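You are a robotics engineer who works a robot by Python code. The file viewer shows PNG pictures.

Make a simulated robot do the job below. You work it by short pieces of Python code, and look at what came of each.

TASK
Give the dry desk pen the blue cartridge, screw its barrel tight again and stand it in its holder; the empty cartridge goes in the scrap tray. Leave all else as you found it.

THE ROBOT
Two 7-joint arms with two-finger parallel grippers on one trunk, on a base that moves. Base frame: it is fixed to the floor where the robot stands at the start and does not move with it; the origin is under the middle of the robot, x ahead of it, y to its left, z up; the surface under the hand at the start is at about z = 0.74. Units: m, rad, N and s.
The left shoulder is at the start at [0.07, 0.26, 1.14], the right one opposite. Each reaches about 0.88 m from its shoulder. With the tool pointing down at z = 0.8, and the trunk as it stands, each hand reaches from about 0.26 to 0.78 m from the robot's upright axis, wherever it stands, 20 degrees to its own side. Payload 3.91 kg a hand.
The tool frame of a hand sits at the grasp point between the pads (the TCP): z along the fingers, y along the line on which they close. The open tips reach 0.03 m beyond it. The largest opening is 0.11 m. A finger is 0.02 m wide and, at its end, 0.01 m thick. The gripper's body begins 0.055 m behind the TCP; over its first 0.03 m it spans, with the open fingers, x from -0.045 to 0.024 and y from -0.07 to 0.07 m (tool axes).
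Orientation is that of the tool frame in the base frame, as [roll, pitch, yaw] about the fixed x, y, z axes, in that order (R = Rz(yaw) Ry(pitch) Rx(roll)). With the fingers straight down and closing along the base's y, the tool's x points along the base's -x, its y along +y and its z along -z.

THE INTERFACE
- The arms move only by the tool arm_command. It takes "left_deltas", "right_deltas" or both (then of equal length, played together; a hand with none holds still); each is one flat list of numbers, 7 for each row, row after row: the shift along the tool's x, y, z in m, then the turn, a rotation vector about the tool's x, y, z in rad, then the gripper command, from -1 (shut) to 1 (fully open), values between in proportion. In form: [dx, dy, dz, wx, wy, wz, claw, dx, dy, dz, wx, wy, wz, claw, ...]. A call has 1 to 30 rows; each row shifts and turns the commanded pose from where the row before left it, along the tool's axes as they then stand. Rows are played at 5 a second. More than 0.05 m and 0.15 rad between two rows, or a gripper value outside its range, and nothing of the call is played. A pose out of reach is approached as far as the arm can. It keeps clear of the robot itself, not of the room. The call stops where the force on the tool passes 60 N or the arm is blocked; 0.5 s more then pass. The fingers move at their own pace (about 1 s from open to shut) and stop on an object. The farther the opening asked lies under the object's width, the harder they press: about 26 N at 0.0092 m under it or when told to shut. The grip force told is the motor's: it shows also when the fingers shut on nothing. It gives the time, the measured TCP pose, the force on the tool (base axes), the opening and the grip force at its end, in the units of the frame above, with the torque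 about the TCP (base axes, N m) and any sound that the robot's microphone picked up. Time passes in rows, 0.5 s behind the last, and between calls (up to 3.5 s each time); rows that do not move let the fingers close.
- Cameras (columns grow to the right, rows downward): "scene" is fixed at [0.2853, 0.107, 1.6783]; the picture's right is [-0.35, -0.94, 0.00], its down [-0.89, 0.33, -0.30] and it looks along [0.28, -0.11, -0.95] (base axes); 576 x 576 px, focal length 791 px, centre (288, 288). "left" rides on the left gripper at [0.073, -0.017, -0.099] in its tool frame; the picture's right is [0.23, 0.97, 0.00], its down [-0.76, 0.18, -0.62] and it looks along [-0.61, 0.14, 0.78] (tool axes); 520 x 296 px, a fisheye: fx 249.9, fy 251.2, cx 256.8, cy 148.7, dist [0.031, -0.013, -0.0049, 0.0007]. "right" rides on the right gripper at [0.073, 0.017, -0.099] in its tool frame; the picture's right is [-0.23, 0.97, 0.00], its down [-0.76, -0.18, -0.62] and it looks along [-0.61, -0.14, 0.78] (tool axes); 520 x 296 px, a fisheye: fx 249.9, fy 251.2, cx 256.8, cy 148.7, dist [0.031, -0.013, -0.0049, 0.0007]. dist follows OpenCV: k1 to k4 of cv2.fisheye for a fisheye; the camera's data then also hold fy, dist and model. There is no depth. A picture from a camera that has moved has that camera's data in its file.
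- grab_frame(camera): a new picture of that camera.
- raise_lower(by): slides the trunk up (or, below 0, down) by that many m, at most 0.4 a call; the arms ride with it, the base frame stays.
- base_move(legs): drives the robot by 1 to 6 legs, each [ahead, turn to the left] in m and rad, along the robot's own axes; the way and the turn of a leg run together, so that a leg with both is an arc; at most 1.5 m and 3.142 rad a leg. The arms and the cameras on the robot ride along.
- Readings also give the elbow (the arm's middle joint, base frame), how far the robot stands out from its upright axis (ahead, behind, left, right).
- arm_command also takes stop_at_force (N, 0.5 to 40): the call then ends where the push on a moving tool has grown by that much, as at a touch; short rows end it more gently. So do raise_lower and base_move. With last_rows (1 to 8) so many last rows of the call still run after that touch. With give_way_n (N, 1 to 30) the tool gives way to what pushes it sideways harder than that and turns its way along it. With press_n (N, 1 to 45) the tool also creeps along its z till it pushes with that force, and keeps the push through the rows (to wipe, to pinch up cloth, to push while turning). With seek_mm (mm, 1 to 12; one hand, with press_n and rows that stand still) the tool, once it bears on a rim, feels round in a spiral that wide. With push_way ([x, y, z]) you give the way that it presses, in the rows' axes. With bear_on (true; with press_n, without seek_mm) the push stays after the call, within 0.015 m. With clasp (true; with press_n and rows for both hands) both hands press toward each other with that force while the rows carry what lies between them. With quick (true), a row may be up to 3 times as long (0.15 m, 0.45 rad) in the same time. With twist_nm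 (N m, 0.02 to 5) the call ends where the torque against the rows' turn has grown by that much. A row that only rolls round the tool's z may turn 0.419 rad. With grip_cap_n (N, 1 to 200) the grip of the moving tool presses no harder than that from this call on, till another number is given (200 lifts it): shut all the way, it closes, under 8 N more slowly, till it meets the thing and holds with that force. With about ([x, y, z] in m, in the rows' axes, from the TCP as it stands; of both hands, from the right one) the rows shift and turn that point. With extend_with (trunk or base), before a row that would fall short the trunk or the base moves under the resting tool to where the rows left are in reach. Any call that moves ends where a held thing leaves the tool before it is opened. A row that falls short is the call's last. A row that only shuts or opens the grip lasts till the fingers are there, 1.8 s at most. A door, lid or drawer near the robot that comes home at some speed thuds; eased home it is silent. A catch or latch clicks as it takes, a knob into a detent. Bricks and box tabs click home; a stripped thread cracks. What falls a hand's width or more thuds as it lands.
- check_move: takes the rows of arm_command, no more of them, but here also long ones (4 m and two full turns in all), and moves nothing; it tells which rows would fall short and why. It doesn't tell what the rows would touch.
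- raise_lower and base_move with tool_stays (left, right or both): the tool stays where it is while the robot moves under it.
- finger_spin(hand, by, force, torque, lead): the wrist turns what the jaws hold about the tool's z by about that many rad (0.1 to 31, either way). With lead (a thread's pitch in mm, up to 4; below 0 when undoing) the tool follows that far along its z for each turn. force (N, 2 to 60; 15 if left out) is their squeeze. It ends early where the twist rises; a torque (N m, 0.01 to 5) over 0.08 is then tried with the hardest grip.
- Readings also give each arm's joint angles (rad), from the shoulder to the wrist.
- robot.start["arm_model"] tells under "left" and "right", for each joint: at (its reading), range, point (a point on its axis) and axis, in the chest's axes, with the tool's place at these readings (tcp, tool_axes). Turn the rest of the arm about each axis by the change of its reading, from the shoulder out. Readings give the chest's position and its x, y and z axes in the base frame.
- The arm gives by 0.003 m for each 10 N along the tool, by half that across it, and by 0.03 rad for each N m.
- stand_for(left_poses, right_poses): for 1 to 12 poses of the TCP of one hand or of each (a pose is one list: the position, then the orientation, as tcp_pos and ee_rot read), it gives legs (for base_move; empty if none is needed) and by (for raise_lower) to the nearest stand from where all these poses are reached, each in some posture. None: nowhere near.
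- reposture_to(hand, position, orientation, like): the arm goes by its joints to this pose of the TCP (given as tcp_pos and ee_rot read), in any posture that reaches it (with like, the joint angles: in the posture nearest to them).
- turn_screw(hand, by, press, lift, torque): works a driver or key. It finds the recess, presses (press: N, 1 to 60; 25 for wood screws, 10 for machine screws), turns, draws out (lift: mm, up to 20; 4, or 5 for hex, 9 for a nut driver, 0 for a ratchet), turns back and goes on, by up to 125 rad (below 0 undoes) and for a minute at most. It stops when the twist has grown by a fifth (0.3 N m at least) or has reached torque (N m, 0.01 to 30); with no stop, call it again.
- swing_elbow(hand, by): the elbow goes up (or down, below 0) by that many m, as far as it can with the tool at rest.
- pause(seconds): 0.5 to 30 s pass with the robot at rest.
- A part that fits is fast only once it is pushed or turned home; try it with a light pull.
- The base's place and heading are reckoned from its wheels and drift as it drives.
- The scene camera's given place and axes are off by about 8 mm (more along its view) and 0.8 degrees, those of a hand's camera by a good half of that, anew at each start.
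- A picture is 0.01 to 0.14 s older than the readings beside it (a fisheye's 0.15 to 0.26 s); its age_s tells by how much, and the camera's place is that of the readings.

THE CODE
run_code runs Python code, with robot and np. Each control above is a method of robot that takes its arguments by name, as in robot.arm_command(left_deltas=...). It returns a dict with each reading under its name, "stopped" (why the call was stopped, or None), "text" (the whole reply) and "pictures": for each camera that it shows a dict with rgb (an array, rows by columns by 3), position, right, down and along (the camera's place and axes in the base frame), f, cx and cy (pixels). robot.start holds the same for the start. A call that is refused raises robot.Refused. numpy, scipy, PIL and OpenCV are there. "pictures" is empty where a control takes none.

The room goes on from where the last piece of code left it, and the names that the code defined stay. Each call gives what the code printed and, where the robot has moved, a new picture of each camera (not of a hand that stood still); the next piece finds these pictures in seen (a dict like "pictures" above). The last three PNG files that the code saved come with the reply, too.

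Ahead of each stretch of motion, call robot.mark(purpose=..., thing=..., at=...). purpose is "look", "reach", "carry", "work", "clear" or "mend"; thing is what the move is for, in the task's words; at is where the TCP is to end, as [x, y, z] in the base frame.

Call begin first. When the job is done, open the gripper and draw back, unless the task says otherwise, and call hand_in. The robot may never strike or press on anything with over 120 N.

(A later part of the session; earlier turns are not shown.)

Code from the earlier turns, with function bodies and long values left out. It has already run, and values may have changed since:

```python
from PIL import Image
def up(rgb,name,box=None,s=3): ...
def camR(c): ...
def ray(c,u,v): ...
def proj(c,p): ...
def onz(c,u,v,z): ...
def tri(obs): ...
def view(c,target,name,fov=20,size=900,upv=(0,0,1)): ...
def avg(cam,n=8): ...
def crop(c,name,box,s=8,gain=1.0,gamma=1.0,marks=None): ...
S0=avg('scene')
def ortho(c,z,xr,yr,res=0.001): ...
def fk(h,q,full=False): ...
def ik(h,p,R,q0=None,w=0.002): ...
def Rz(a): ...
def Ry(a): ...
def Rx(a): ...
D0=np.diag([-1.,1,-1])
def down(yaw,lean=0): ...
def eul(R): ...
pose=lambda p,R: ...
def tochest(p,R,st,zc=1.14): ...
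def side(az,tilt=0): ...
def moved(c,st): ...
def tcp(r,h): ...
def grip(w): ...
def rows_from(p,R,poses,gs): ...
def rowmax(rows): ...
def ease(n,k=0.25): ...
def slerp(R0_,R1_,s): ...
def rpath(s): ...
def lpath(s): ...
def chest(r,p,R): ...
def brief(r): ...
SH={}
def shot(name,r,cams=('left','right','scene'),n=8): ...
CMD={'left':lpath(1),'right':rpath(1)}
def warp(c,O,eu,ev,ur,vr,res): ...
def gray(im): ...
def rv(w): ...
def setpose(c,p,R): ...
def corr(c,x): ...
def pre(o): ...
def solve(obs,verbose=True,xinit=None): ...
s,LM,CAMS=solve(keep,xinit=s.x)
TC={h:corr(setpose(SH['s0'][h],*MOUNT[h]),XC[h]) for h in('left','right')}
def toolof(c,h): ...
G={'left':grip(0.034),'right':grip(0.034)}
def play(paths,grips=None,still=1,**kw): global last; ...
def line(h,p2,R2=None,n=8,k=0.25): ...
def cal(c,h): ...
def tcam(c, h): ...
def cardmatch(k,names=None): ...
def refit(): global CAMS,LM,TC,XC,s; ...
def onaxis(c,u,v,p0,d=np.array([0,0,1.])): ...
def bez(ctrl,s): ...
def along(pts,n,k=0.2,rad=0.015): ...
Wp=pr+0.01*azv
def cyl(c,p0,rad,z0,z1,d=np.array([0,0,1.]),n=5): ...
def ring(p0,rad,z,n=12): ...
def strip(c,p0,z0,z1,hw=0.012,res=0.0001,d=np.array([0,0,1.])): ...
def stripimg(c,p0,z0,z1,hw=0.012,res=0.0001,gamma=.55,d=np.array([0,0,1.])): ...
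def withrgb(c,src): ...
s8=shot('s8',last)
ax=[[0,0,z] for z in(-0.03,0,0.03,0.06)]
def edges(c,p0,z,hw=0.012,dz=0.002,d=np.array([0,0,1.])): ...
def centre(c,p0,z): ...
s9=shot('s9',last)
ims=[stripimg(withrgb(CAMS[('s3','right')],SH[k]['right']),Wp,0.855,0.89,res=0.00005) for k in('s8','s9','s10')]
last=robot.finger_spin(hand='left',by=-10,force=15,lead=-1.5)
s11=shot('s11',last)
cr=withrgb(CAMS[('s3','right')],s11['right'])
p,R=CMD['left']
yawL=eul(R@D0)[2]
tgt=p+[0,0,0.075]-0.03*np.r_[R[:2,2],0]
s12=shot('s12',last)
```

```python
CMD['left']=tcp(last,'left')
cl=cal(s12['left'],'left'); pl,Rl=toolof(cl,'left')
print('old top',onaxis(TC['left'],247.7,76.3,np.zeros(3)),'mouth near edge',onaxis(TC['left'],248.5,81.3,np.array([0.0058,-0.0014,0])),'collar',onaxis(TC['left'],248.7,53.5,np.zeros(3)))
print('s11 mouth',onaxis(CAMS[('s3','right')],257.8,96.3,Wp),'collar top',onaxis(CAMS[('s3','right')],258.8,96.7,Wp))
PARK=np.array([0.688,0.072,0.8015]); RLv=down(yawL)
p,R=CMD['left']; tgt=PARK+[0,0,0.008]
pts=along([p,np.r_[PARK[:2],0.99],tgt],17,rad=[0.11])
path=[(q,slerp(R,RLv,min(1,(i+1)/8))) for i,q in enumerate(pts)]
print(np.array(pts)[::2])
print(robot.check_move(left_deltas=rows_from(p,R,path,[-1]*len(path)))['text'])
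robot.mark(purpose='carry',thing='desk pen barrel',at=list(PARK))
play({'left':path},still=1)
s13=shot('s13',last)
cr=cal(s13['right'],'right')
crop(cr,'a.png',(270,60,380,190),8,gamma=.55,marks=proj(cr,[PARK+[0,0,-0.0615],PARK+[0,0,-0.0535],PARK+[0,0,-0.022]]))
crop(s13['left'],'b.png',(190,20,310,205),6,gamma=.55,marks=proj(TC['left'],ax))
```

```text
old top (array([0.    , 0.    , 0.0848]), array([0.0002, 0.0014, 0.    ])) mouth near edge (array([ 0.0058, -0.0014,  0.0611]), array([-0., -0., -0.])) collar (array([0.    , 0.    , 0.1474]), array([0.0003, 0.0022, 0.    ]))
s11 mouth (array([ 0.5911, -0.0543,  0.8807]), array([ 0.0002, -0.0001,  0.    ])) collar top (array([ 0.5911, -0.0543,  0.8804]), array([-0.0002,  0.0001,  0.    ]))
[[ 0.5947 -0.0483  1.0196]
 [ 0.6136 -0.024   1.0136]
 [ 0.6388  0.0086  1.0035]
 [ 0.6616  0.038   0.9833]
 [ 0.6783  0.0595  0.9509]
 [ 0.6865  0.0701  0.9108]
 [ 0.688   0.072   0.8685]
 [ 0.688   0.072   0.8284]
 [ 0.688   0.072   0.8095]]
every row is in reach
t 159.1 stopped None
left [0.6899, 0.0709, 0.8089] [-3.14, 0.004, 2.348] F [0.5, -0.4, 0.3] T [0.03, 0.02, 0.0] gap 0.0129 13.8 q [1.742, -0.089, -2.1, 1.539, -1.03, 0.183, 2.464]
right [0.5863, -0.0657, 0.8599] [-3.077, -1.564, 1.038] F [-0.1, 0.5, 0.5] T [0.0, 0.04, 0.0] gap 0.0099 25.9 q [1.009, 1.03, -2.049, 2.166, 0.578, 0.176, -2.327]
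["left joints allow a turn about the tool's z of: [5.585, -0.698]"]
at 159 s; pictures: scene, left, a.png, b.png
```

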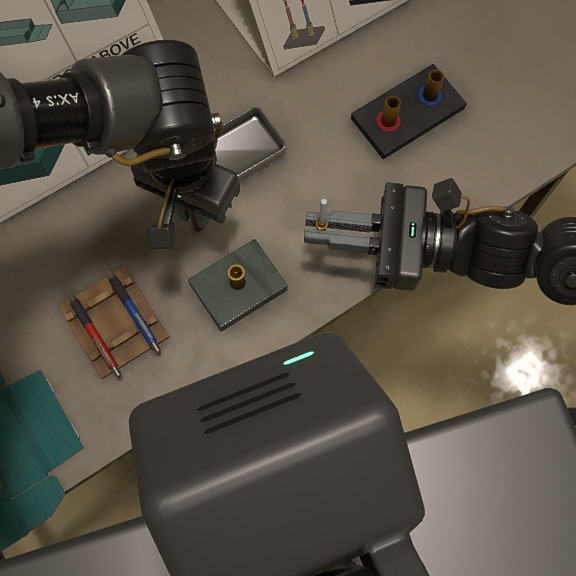

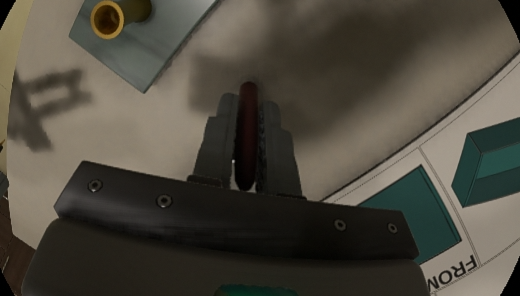

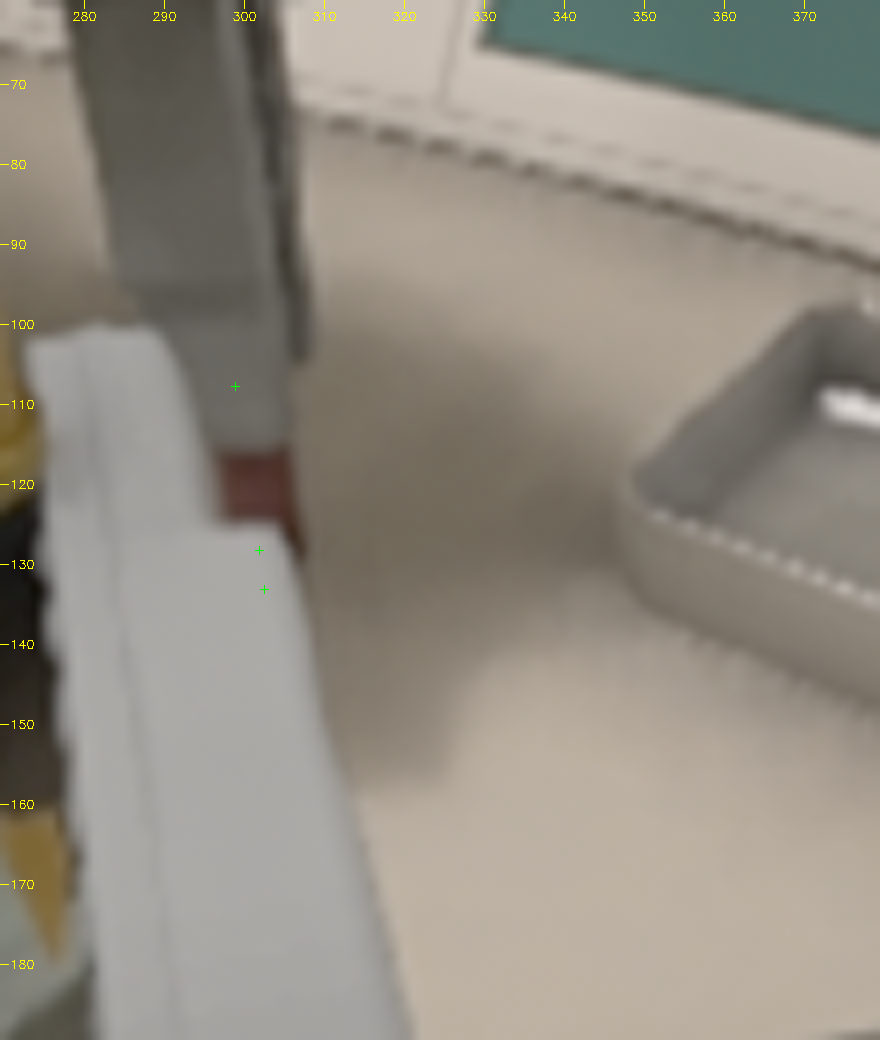

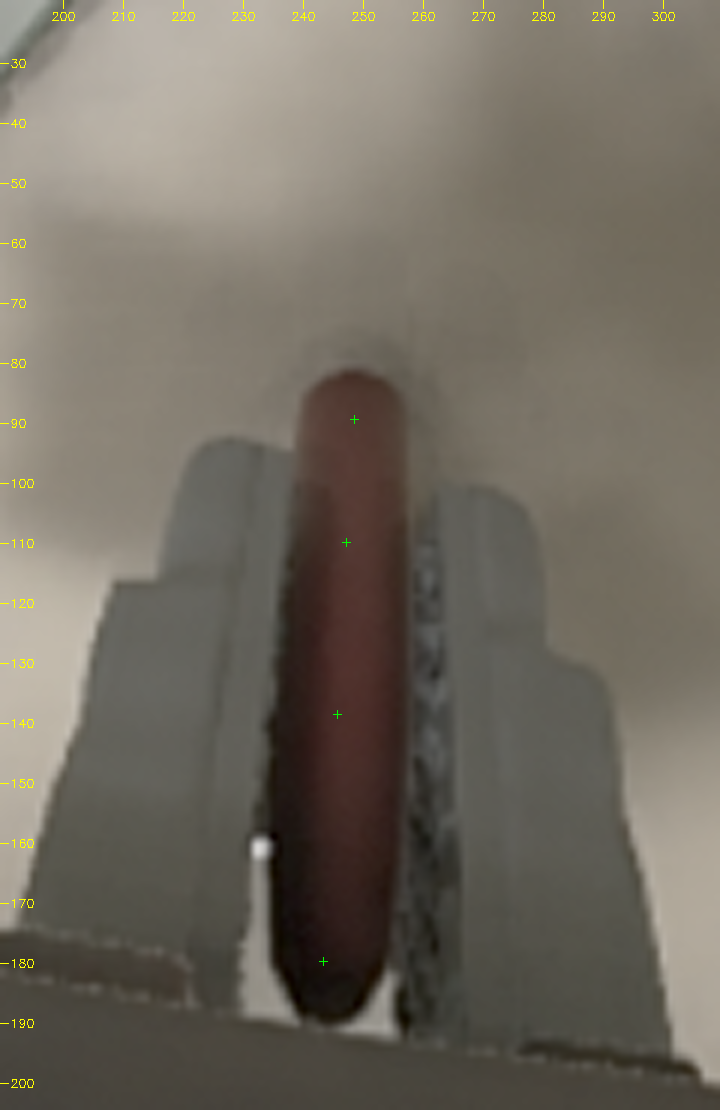

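```python
cl=cal(s13['left'],'left')
im,_=warp(cl,LM['rim'],np.array([0,-1.,0]),np.array([1.,0,0]),(-0.02,0.02),(-0.02,0.02),0.00005)
im=np.ascontiguousarray((255*(np.clip(im,0,255)/255)**.55).astype(np.uint8))
Image.fromarray(im).save('a.png')
crop(cl,'b.png',(80,0,170,50),14,gamma=.55,marks=proj(cl,[LM['rim'],LM['foot']]))
print(cl['position']-LM['rim'])
crop(s13['scene'],'c.png',(295,185,355,255),14,gamma=.6)
```

```text
[0.0295 0.0682 0.1167]
at 159 s; pictures: a.png, b.png, c.png
```

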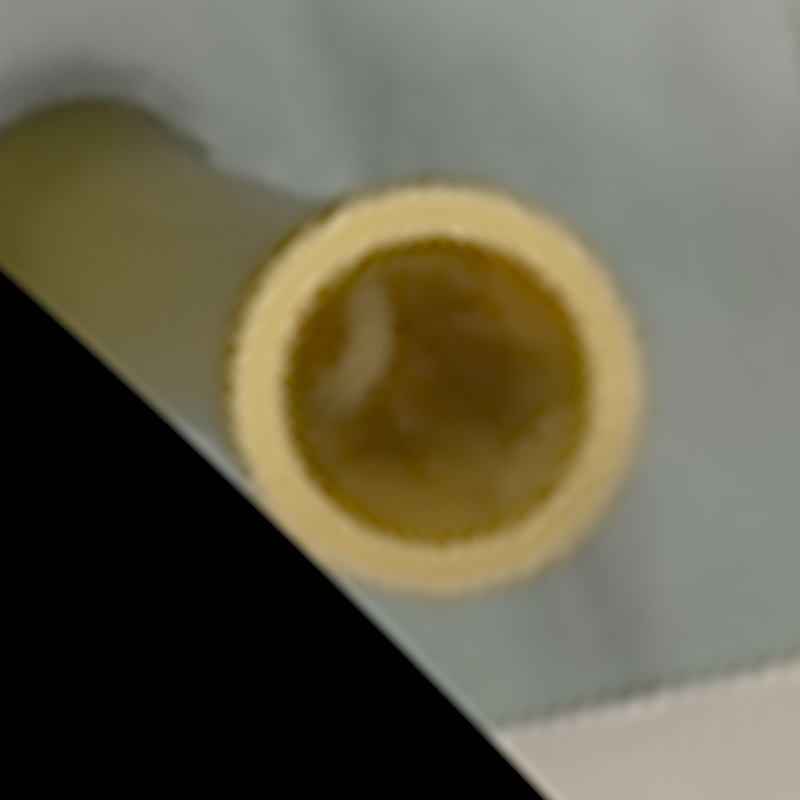

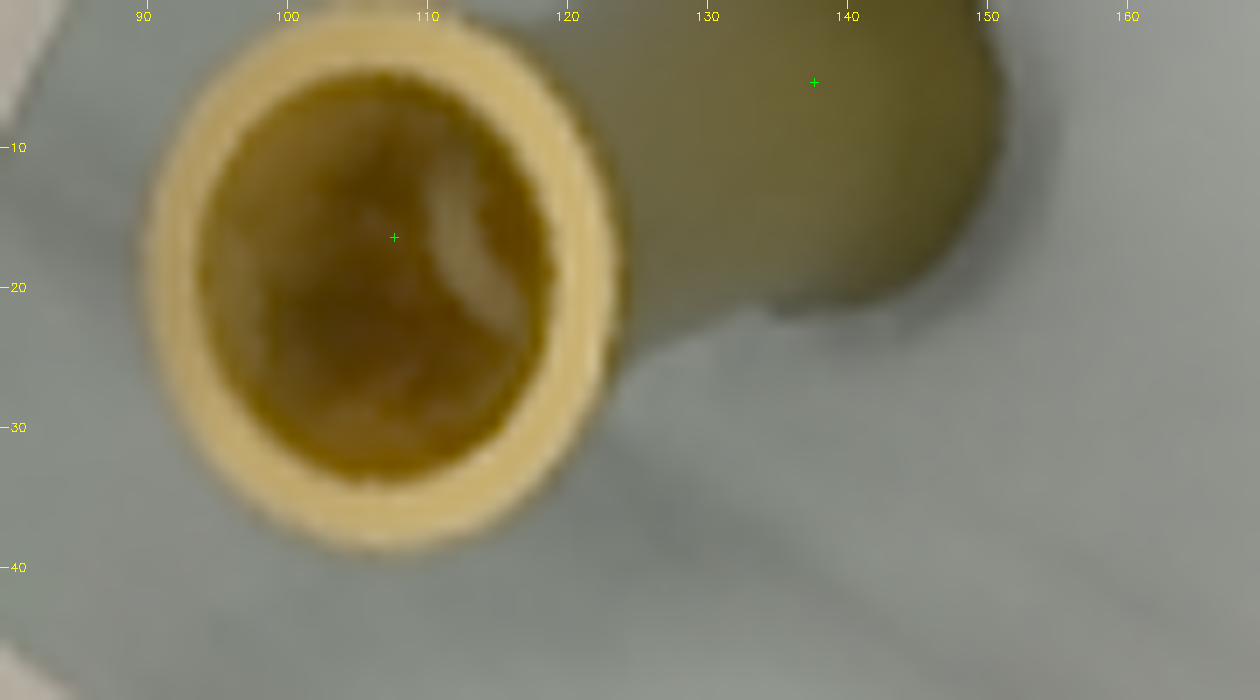

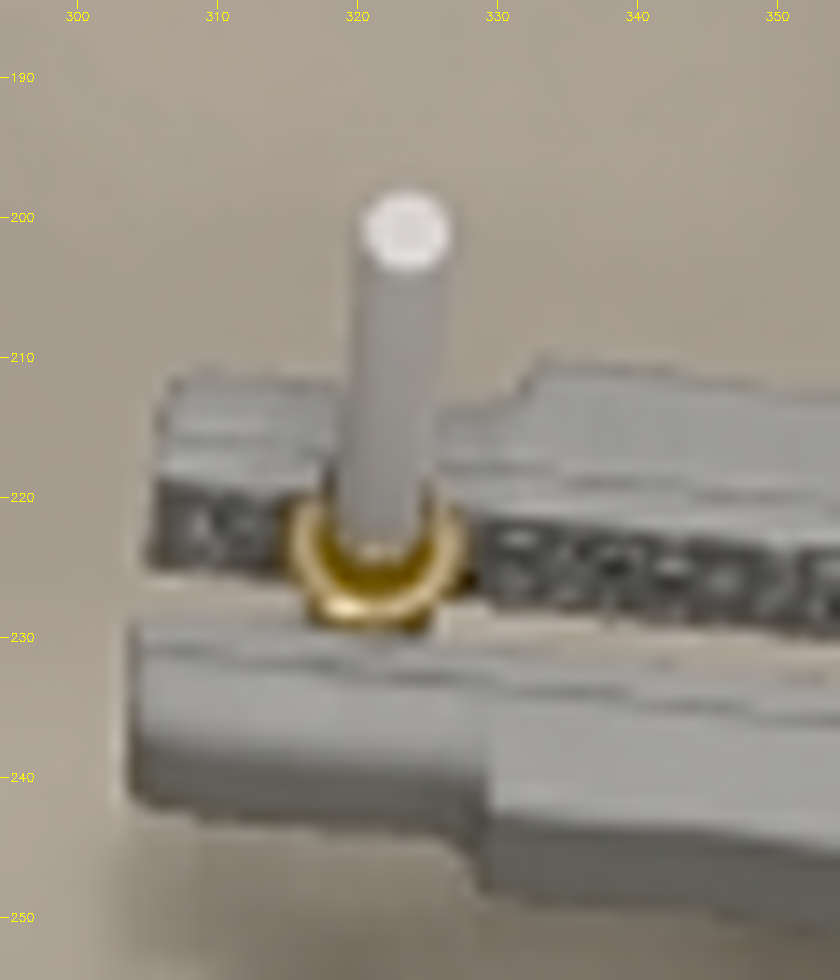

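```python
p,R=CMD['left']; pm,Rm=tcp(last,'left')
R2=slerp(R,R@Rm.T@RLv,0.6)   # trim the small measured tilt
path=[(p+[0,0,-z],R2) for z in np.cumsum([0.002,0.0015,0.001]+[0.0007]*11)]
play({'left':path},still=0,stop_at_force=2.0)
print(last.get('left_mean force'))
CMD['left']=(tcp(last,'left')[0],RLv)
s14=shot('s14',last,('left',))
crop(s14['left'],'b.png',(190,20,310,205),6,gamma=.55,marks=proj(TC['left'],ax))
```

```text
t 161.6 stopped stopped in row 10 (left hand): the force on the tool changed by as much as was asked; the commanded pose now lies on the row's line, as far along as the tool got
left [0.6896, 0.0702, 0.8002] [-3.139, 0.004, 2.348] F [-1.1, -0.2, 0.5] T [0.01, 0.01, -0.03] gap 0.0129 13.6 q [1.724, -0.094, -2.107, 1.525, -1.025, 0.175, 2.457]
right [0.5863, -0.0657, 0.8598] [-3.062, -1.565, 1.025] F [-0.1, 0.4, -0.3] T [0.01, -0.02, 0.02] gap 0.0099 26.1 q [1.007, 1.03, -2.049, 2.166, 0.578, 0.176, -2.327]
["left joints allow a turn about the tool's z of: [5.585, -0.698]", "stopped in row 10 (left hand): the force on the tool changed by as much as was asked; the commanded pose now lies on the row's line, as far along as the tool got"]
None
at 162 s; pictures: scene, left, b.png
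```

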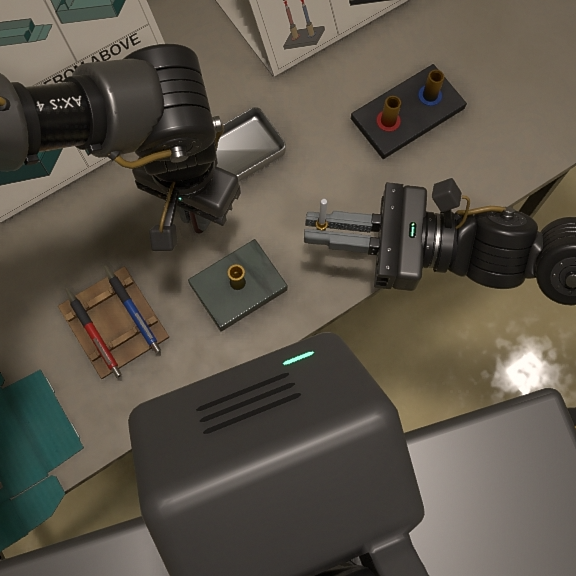

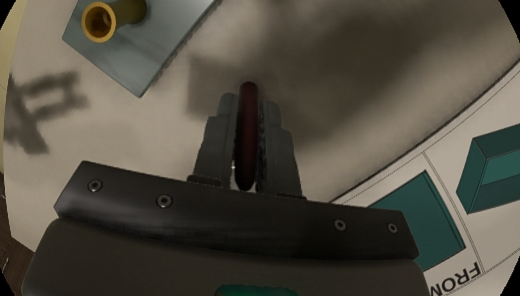

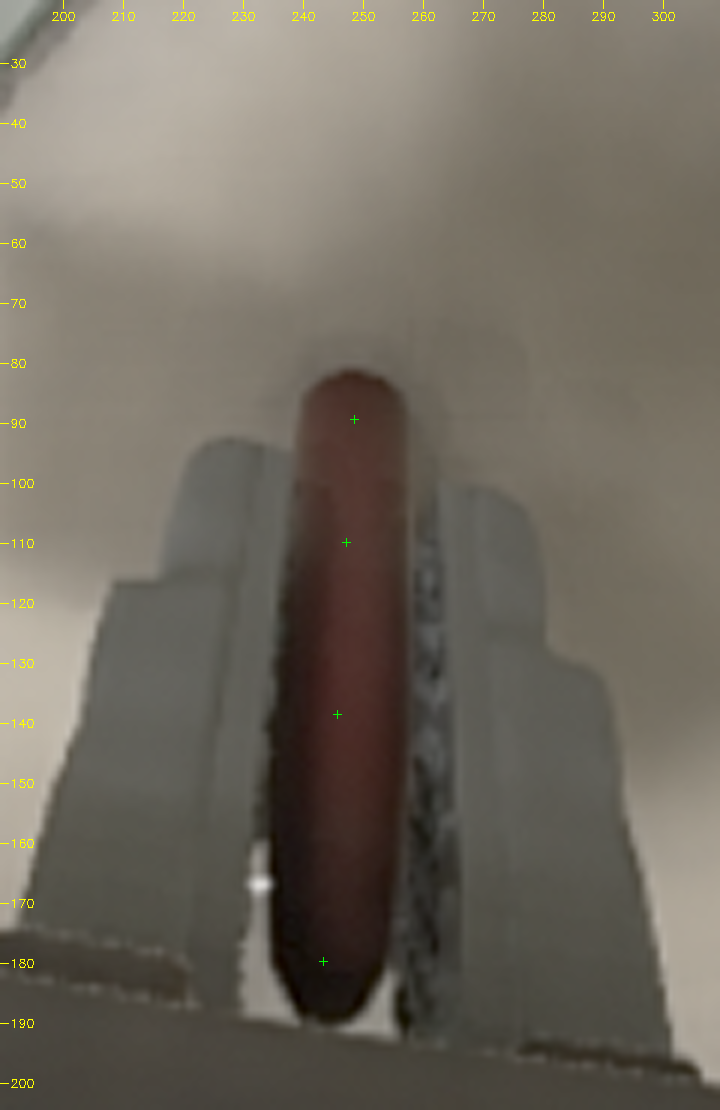

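```python
PARKED=tcp(last,'left')
robot.mark(purpose='clear',thing='desk pen barrel',at=list(CMD['left'][0]))
play({'left':[CMD['left']]*3},{'left':[grip(0.017),grip(0.022),grip(0.028)]},still=2)
s15=shot('s15',last,('left',))
crop(s15['left'],'b.png',(190,20,310,205),6,gamma=.55,marks=proj(TC['left'],ax))
```

```text
t 163.2 stopped None
left [0.6892, 0.07, 0.8005] [-3.139, 0.004, 2.348] F [0.6, -0.3, 0.0] T [0.01, -0.04, 0.02] gap 0.0283 0.1 q [1.724, -0.094, -2.105, 1.527, -1.026, 0.175, 2.457]
right [0.5863, -0.0658, 0.8598] [-3.055, -1.564, 1.018] F [0.2, -0.3, -0.4] T [-0.01, -0.04, 0.01] gap 0.0099 25.8 q [1.009, 1.03, -2.049, 2.166, 0.578, 0.176, -2.327]
["left joints allow a turn about the tool's z of: [5.585, -0.698]"]
at 163 s; pictures: scene, left, b.png
```

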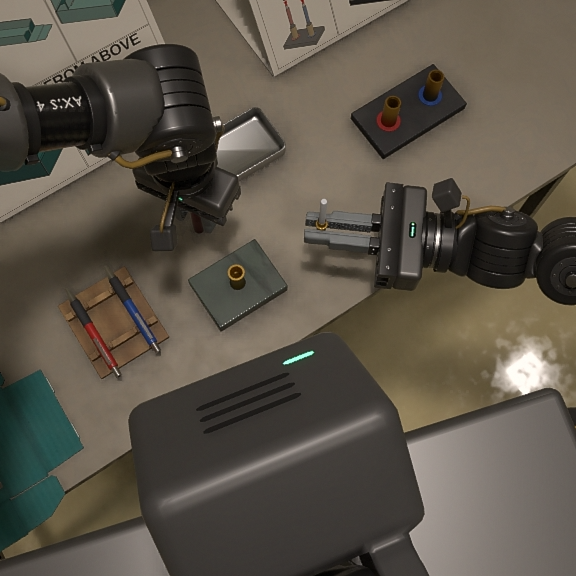

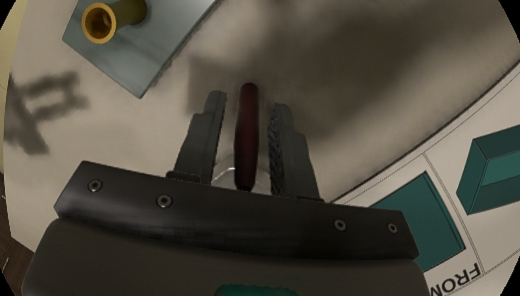

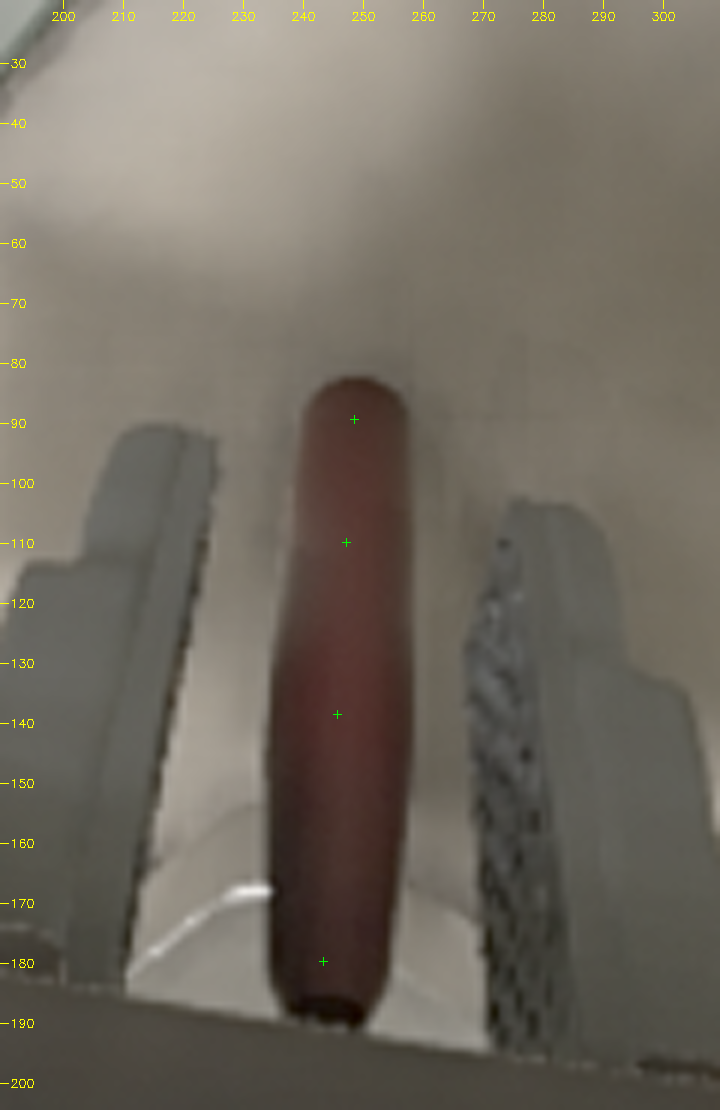

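```python
cs=withrgb(CAMS[('s0','scene')],s13['scene'])
print('old top by scene',onaxis(cs,323.5,201,np.array([0.591,-0.056,0.9])))
p,R=CMD['left']; tgt=np.array([0.5912,-0.0540,0.941])
pts=along([p,np.r_[p[:2],0.975],np.r_[tgt[:2],0.995],tgt],22,rad=[0.08,0.03])
print(np.array(pts)[::2])
robot.mark(purpose='reach',thing='empty cartridge',at=list(tgt))
play({'left':[(q,R) for q in pts]},{'left':[grip(0.028)]*12+[grip(0.02)]*10},still=1)
s16=shot('s16',last)
cr=withrgb(CAMS[('s3','right')],s16['right'])
crop(cr,'a.png',(195,0,315,150),7,gamma=.55,marks=proj(cr,[np.r_[Wp[:2],z] for z in(0.88,0.89,0.9,0.91)]))
crop(s16['left'],'b.png',(200,50,300,170),9,gamma=.55,marks=proj(TC['left'],ax))
```

```text
old top by scene (array([ 0.591 , -0.056 ,  0.9351]), array([-0.0012, -0.0023, -0.    ]))
[[ 0.6896  0.0702  0.8051]
 [ 0.6896  0.0702  0.8275]
 [ 0.6896  0.0702  0.8636]
 [ 0.6895  0.07    0.9008]
 [ 0.685   0.0644  0.937 ]
 [ 0.6714  0.0472  0.9663]
 [ 0.6507  0.021   0.9818]
 [ 0.6279 -0.0077  0.9875]
 [ 0.605  -0.0366  0.9916]
 [ 0.5913 -0.0539  0.9683]
 [ 0.5912 -0.054   0.9459]]
t 167.9 stopped None
left [0.5901, -0.0527, 0.9425] [3.14, 0.003, 2.346] F [0.1, -0.6, 0.5] T [0.0, 0.03, 0.01] gap 0.0201 0.0 q [1.99, -0.356, -1.822, 1.531, -1.182, 0.403, 2.745]
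right [0.5864, -0.0658, 0.8598] [-3.049, -1.564, 1.009] F [0.2, -0.2, 0.2] T [-0.02, 0.01, 0.0] gap 0.0099 26.1 q [1.007, 1.03, -2.051, 2.164, 0.579, 0.178, -2.327]
["left joints allow a turn about the tool's z of: [0.698, -0.349]"]
at 168 s; pictures: scene, left, a.png, b.png
```

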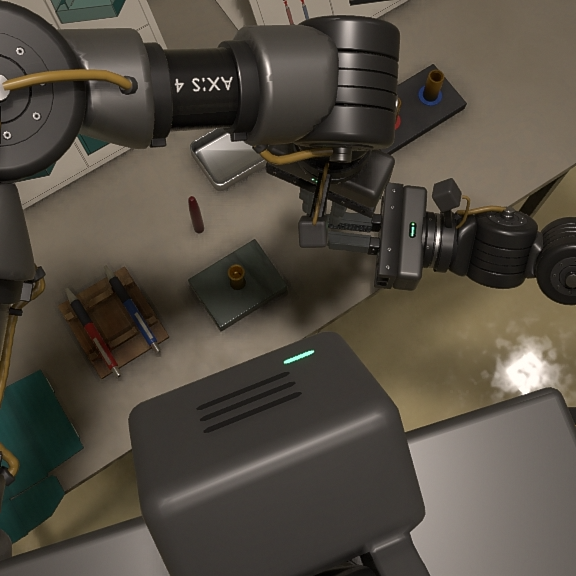

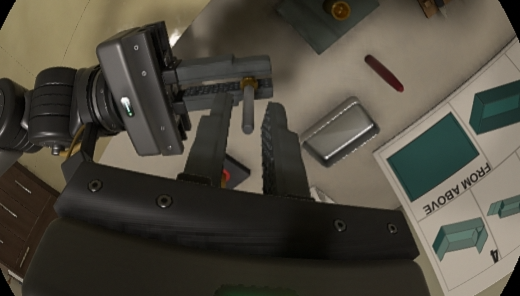

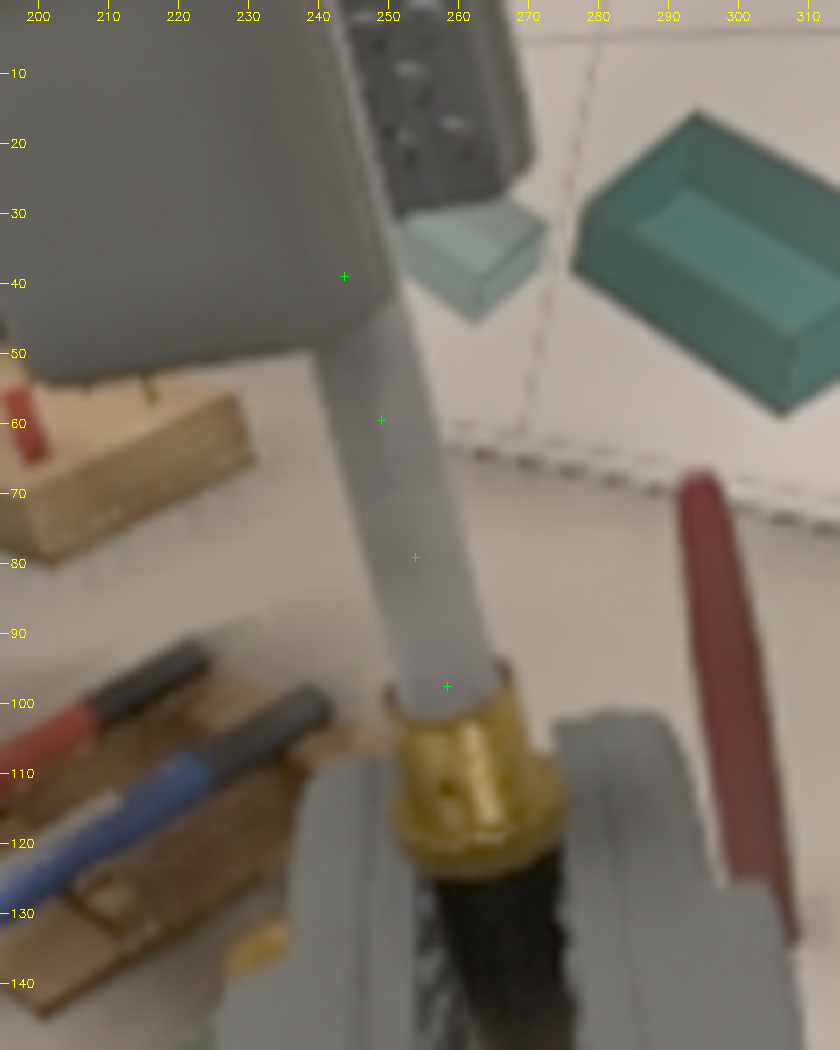

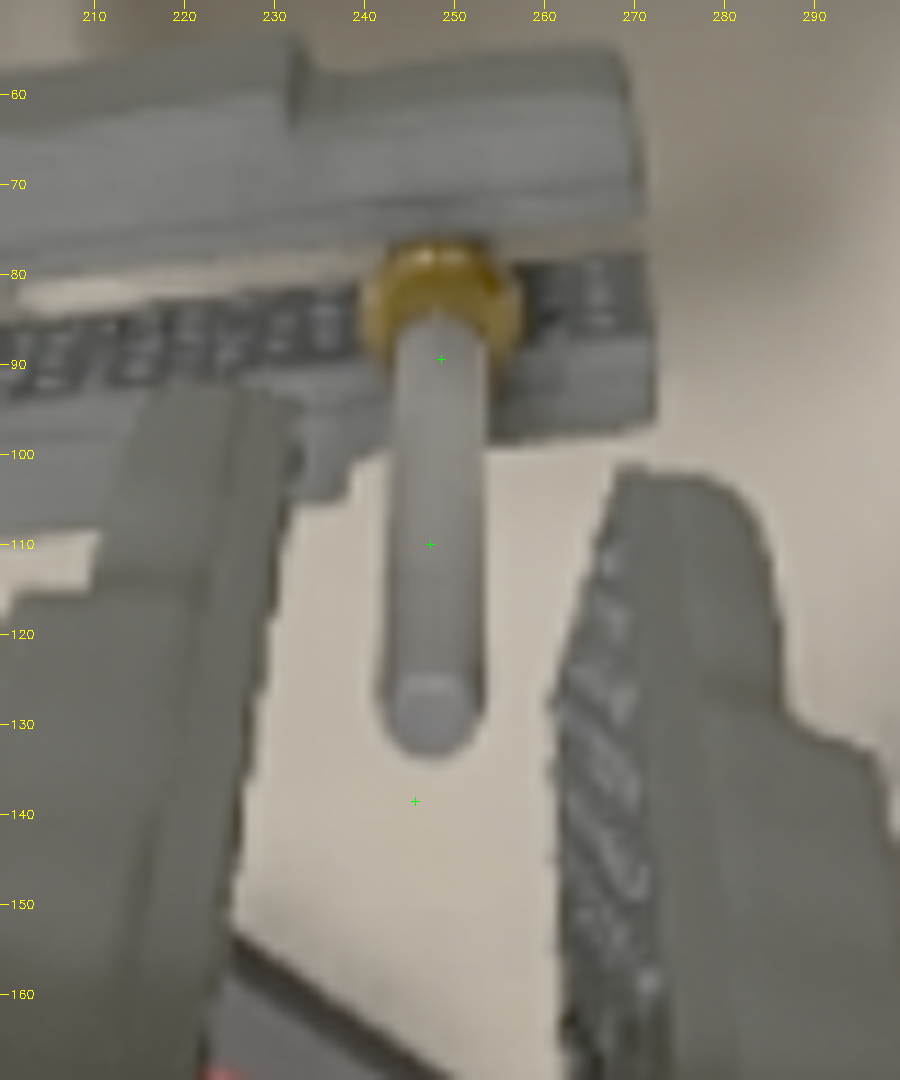

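```python
p,R=CMD['left']; p1=p+R@np.array([-0.0014,0.0004,0])
play({'left':[(p1,R),(p1,R)]},{'left':[G['left'],-1]},still=1,grip_cap_n=15)
s17=shot('s17',last,('left','right'))
robot.mark(purpose='work',thing='empty cartridge',at=list(p1+[0,0,0.032]))
play({'left':line('left',p1+[0,0,0.032],n=10,k=0.4)},still=1,stop_at_force=20)
s18=shot('s18',last,('left','right'))
Image.fromarray(np.hstack([crop(SH[k]['right'],None,(195,0,315,190),6,gamma=.55) for k in('s17','s18')])).save('a.png')
Image.fromarray(np.hstack([crop(SH[k]['left'],None,(210,50,290,150),9,gamma=.55,marks=proj(TC['left'],ax)) for k in('s17','s18')])).save('b.png')
```

```text
t 169.9 stopped None
left [0.5923, -0.0542, 0.942] [-3.14, 0.001, 2.345] F [-0.9, 0.7, 0.2] T [0.02, 0.1, 0.04] gap 0.0059 15.5 q [1.988, -0.358, -1.826, 1.518, -1.182, 0.41, 2.737]
right [0.5864, -0.0659, 0.8597] [-2.987, -1.564, 0.95] F [0.3, -1.1, -0.1] T [0.02, -0.01, 0.0] gap 0.0099 26.1 q [1.005, 1.028, -2.051, 2.162, 0.579, 0.178, -2.327]
["left joints allow a turn about the tool's z of: [0.698, -0.349]"]
t 172.3 stopped None
left [0.5904, -0.0551, 0.9737] [3.142, 0.003, 2.345] F [0.6, -0.5, 0.3] T [-0.02, 0.0, -0.03] gap 0.0059 16.0 q [2.044, -0.346, -1.78, 1.511, -1.216, 0.463, 2.723]
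right [0.5863, -0.0658, 0.8598] [-3.053, -1.564, 1.016] F [0.5, 0.6, 0.0] T [0.0, 0.01, 0.03] gap 0.0099 25.2 q [1.005, 1.028, -2.051, 2.164, 0.579, 0.178, -2.327]
["left joints allow a turn about the tool's z of: [0.698, -0.349]", 'heard: pop']
at 172 s; pictures: scene, left, a.png, b.png
```

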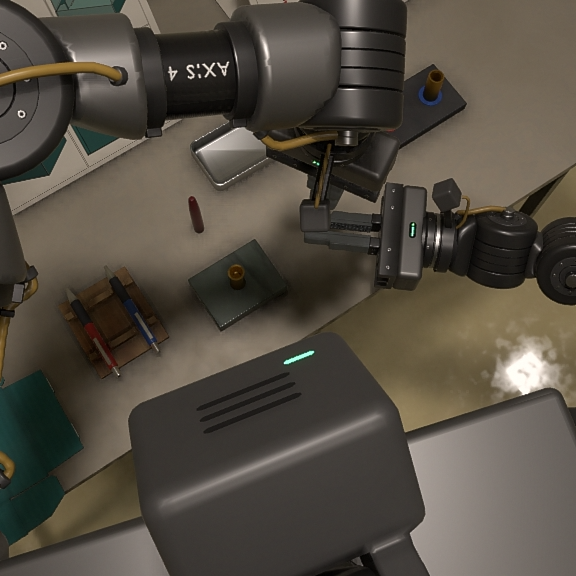

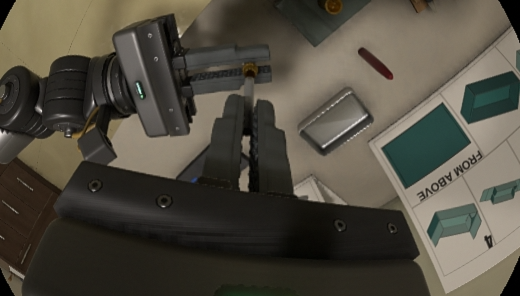

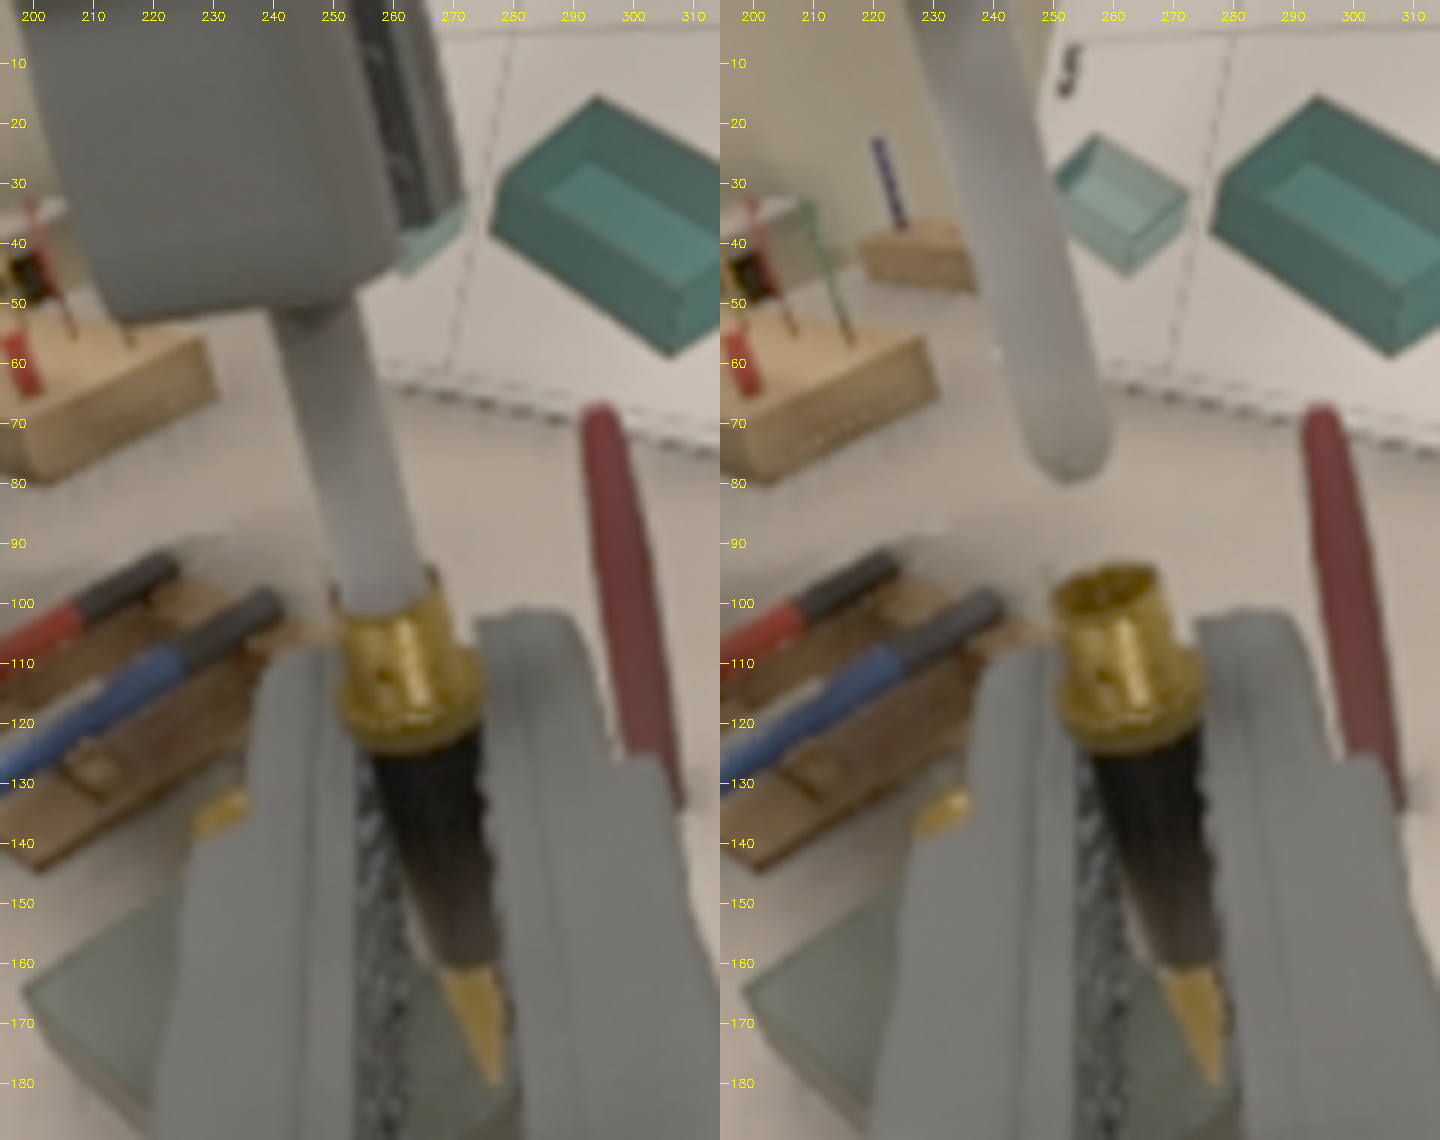

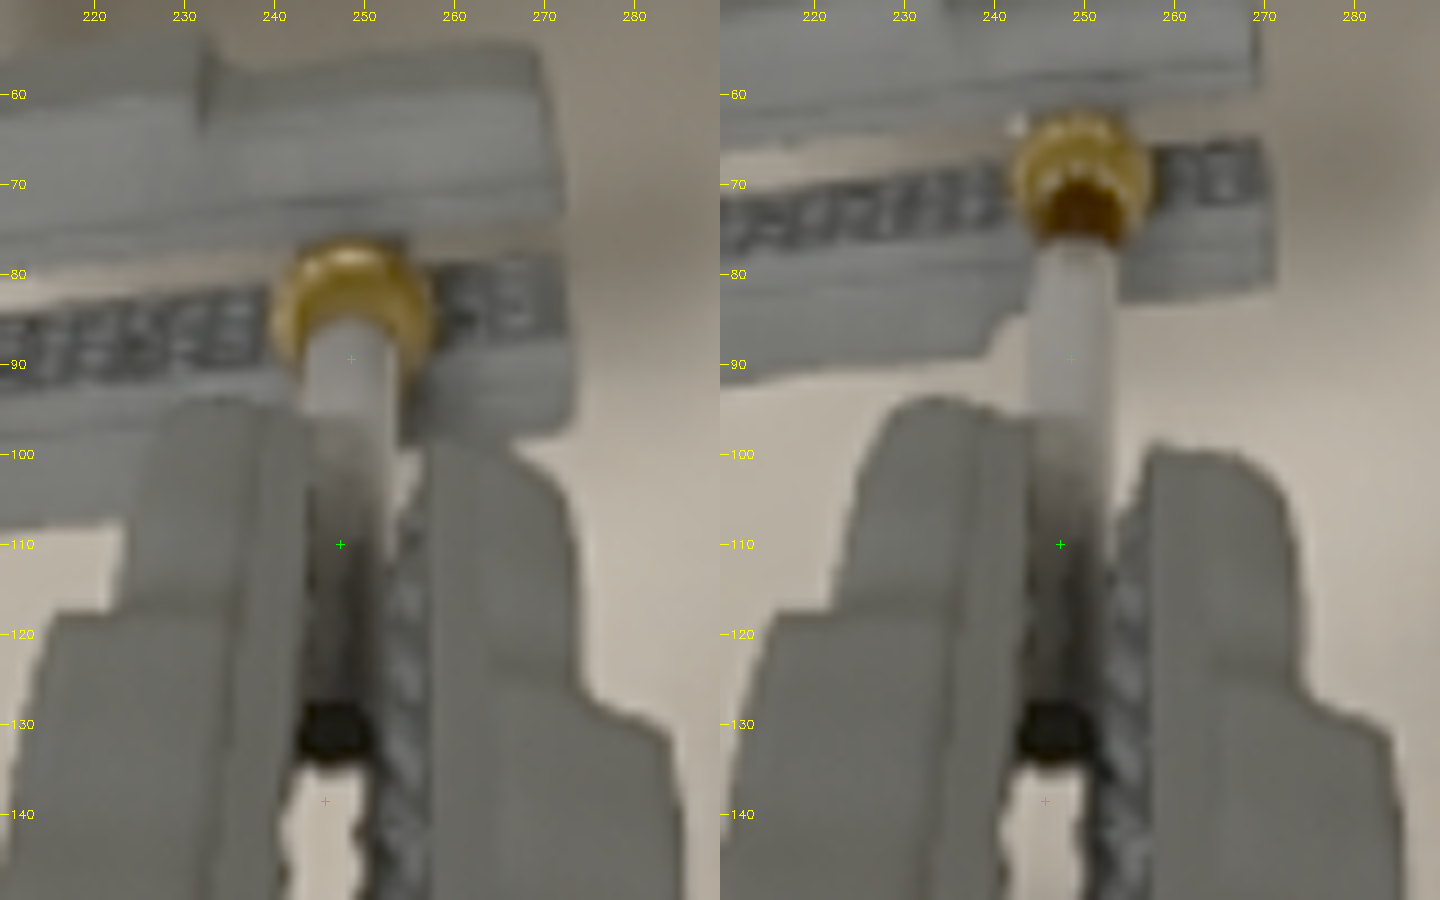

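```python
cs=withrgb(CAMS[('s0','scene')],S0)
Image.fromarray(ortho(cs,0.761,(0.70,0.85),(-0.09,0.08),0.0002)).save('a.png')
cr3=CAMS[('s3','right')]
print('old bottom',onaxis(cr3,253,78,Wp),'collar',onaxis(cr3,258.6,97.3,Wp))
print('barrel top',tri([(CAMS[('s0','scene')],191.8,199.8),(cal(s16['right'],'right'),294.3,67)]))
crop(cal(s16['right'],'right'),'b.png',(335,85,460,175),8,gamma=.6,marks=proj(cal(s16['right'],'right'),[[0.772,-0.01,z] for z in(0.74,0.761)]))
```

```text
old bottom (array([ 0.5911, -0.0543,  0.8907]), array([ 0.0002, -0.0001, -0.    ])) collar (array([ 0.5911, -0.0543,  0.8801]), array([-0.0001,  0.    , -0.    ]))
barrel top (array([0.6885, 0.0701, 0.8335]), [array([-0. , -0.8]), array([-0.7,  0.5])])
at 172 s; pictures: a.png, b.png
```

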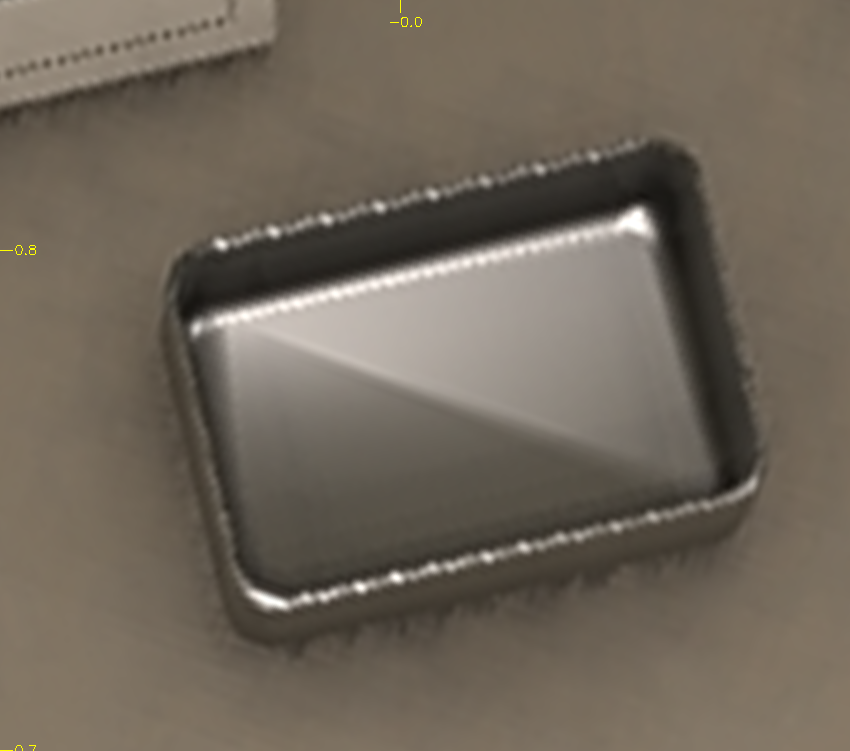

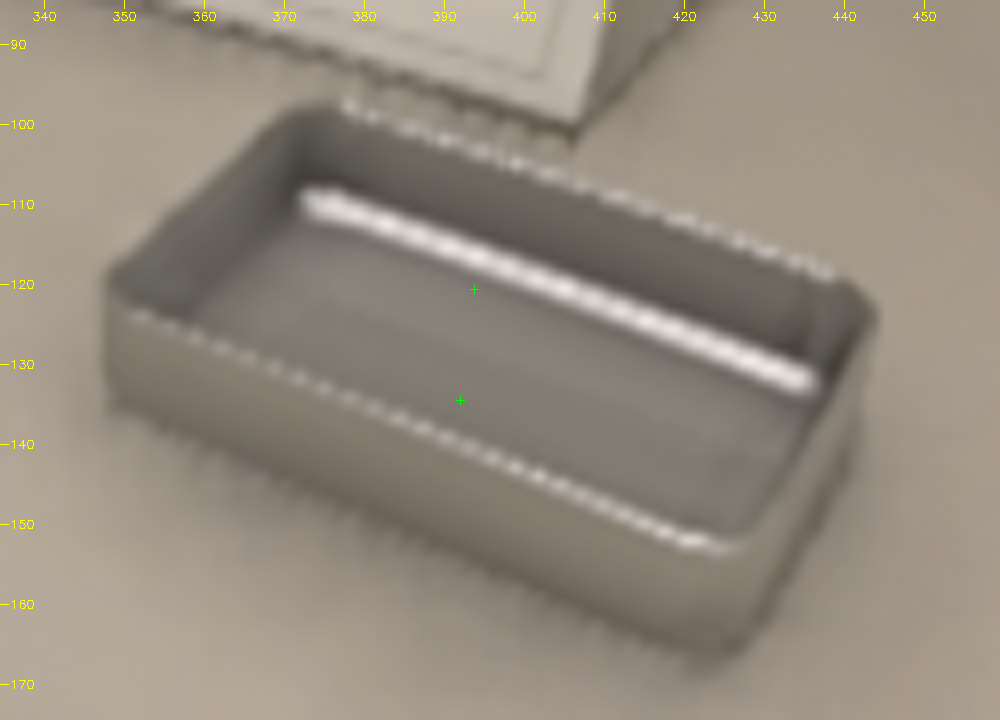

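```python
Rt=down(-1.35,0.42); bot=np.array([0.783,-0.047,0.7455]); tgt=bot-0.0795*Rt[:,2]; print(tgt,Rt[:,2])
p,R=CMD['left']
pts=along([p,p+[0.03,0.005,0.006],np.r_[tgt[:2],0.93],tgt],19,rad=[0.02,0.07])
n_=len(pts); path=[(q,slerp(R,Rt,np.clip((i-1)/(n_-6),0,1))) for i,q in enumerate(pts)]
print(np.array([q+0.0795*R_[:,2] for q,R_ in path])[::2])
chk=robot.check_move(left_deltas=rows_from(p,R,path,[-1]*n_))['text']; print(chk)
if chk.startswith('every'):
    robot.mark(purpose='carry',thing='empty cartridge to the scrap tray',at=list(tgt))
    play({'left':path},still=0)
    s19=shot('s19',last,('left','right'))
    crop(s19['right'],'a.png',(280,20,460,175),6,gamma=.6)
```

```text
[ 0.7759 -0.0154  0.8181] [ 0.0893 -0.3979 -0.9131]
[[ 0.5973 -0.0539  0.8945]
 [ 0.622  -0.0521  0.8971]
 [ 0.6578 -0.0496  0.8897]
 [ 0.6925 -0.0471  0.8798]
 [ 0.7267 -0.0447  0.8698]
 [ 0.7569 -0.0431  0.8526]
 [ 0.7764 -0.0437  0.8251]
 [ 0.7828 -0.047   0.7923]
 [ 0.783  -0.047   0.7602]
 [ 0.783  -0.047   0.7455]]
every row is in reach
t 176.6 stopped None
left [0.7758, -0.0156, 0.8194] [-3.141, 0.425, 1.794] F [0.5, 0.0, -0.6] T [-0.02, -0.02, -0.01] gap 0.0059 15.2 q [1.682, -0.075, -2.126, 1.271, -0.625, 0.206, 1.763]
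right [0.5863, -0.0658, 0.8598] [-3.053, -1.564, 1.016] F [0.1, 0.2, -0.9] T [0.01, 0.04, -0.03] gap 0.0099 26.2 q [1.011, 1.031, -2.049, 2.169, 0.576, 0.175, -2.325]
["left joints allow a turn about the tool's z of: [5.061, -1.92]"]
at 177 s; pictures: scene, left, a.png
```

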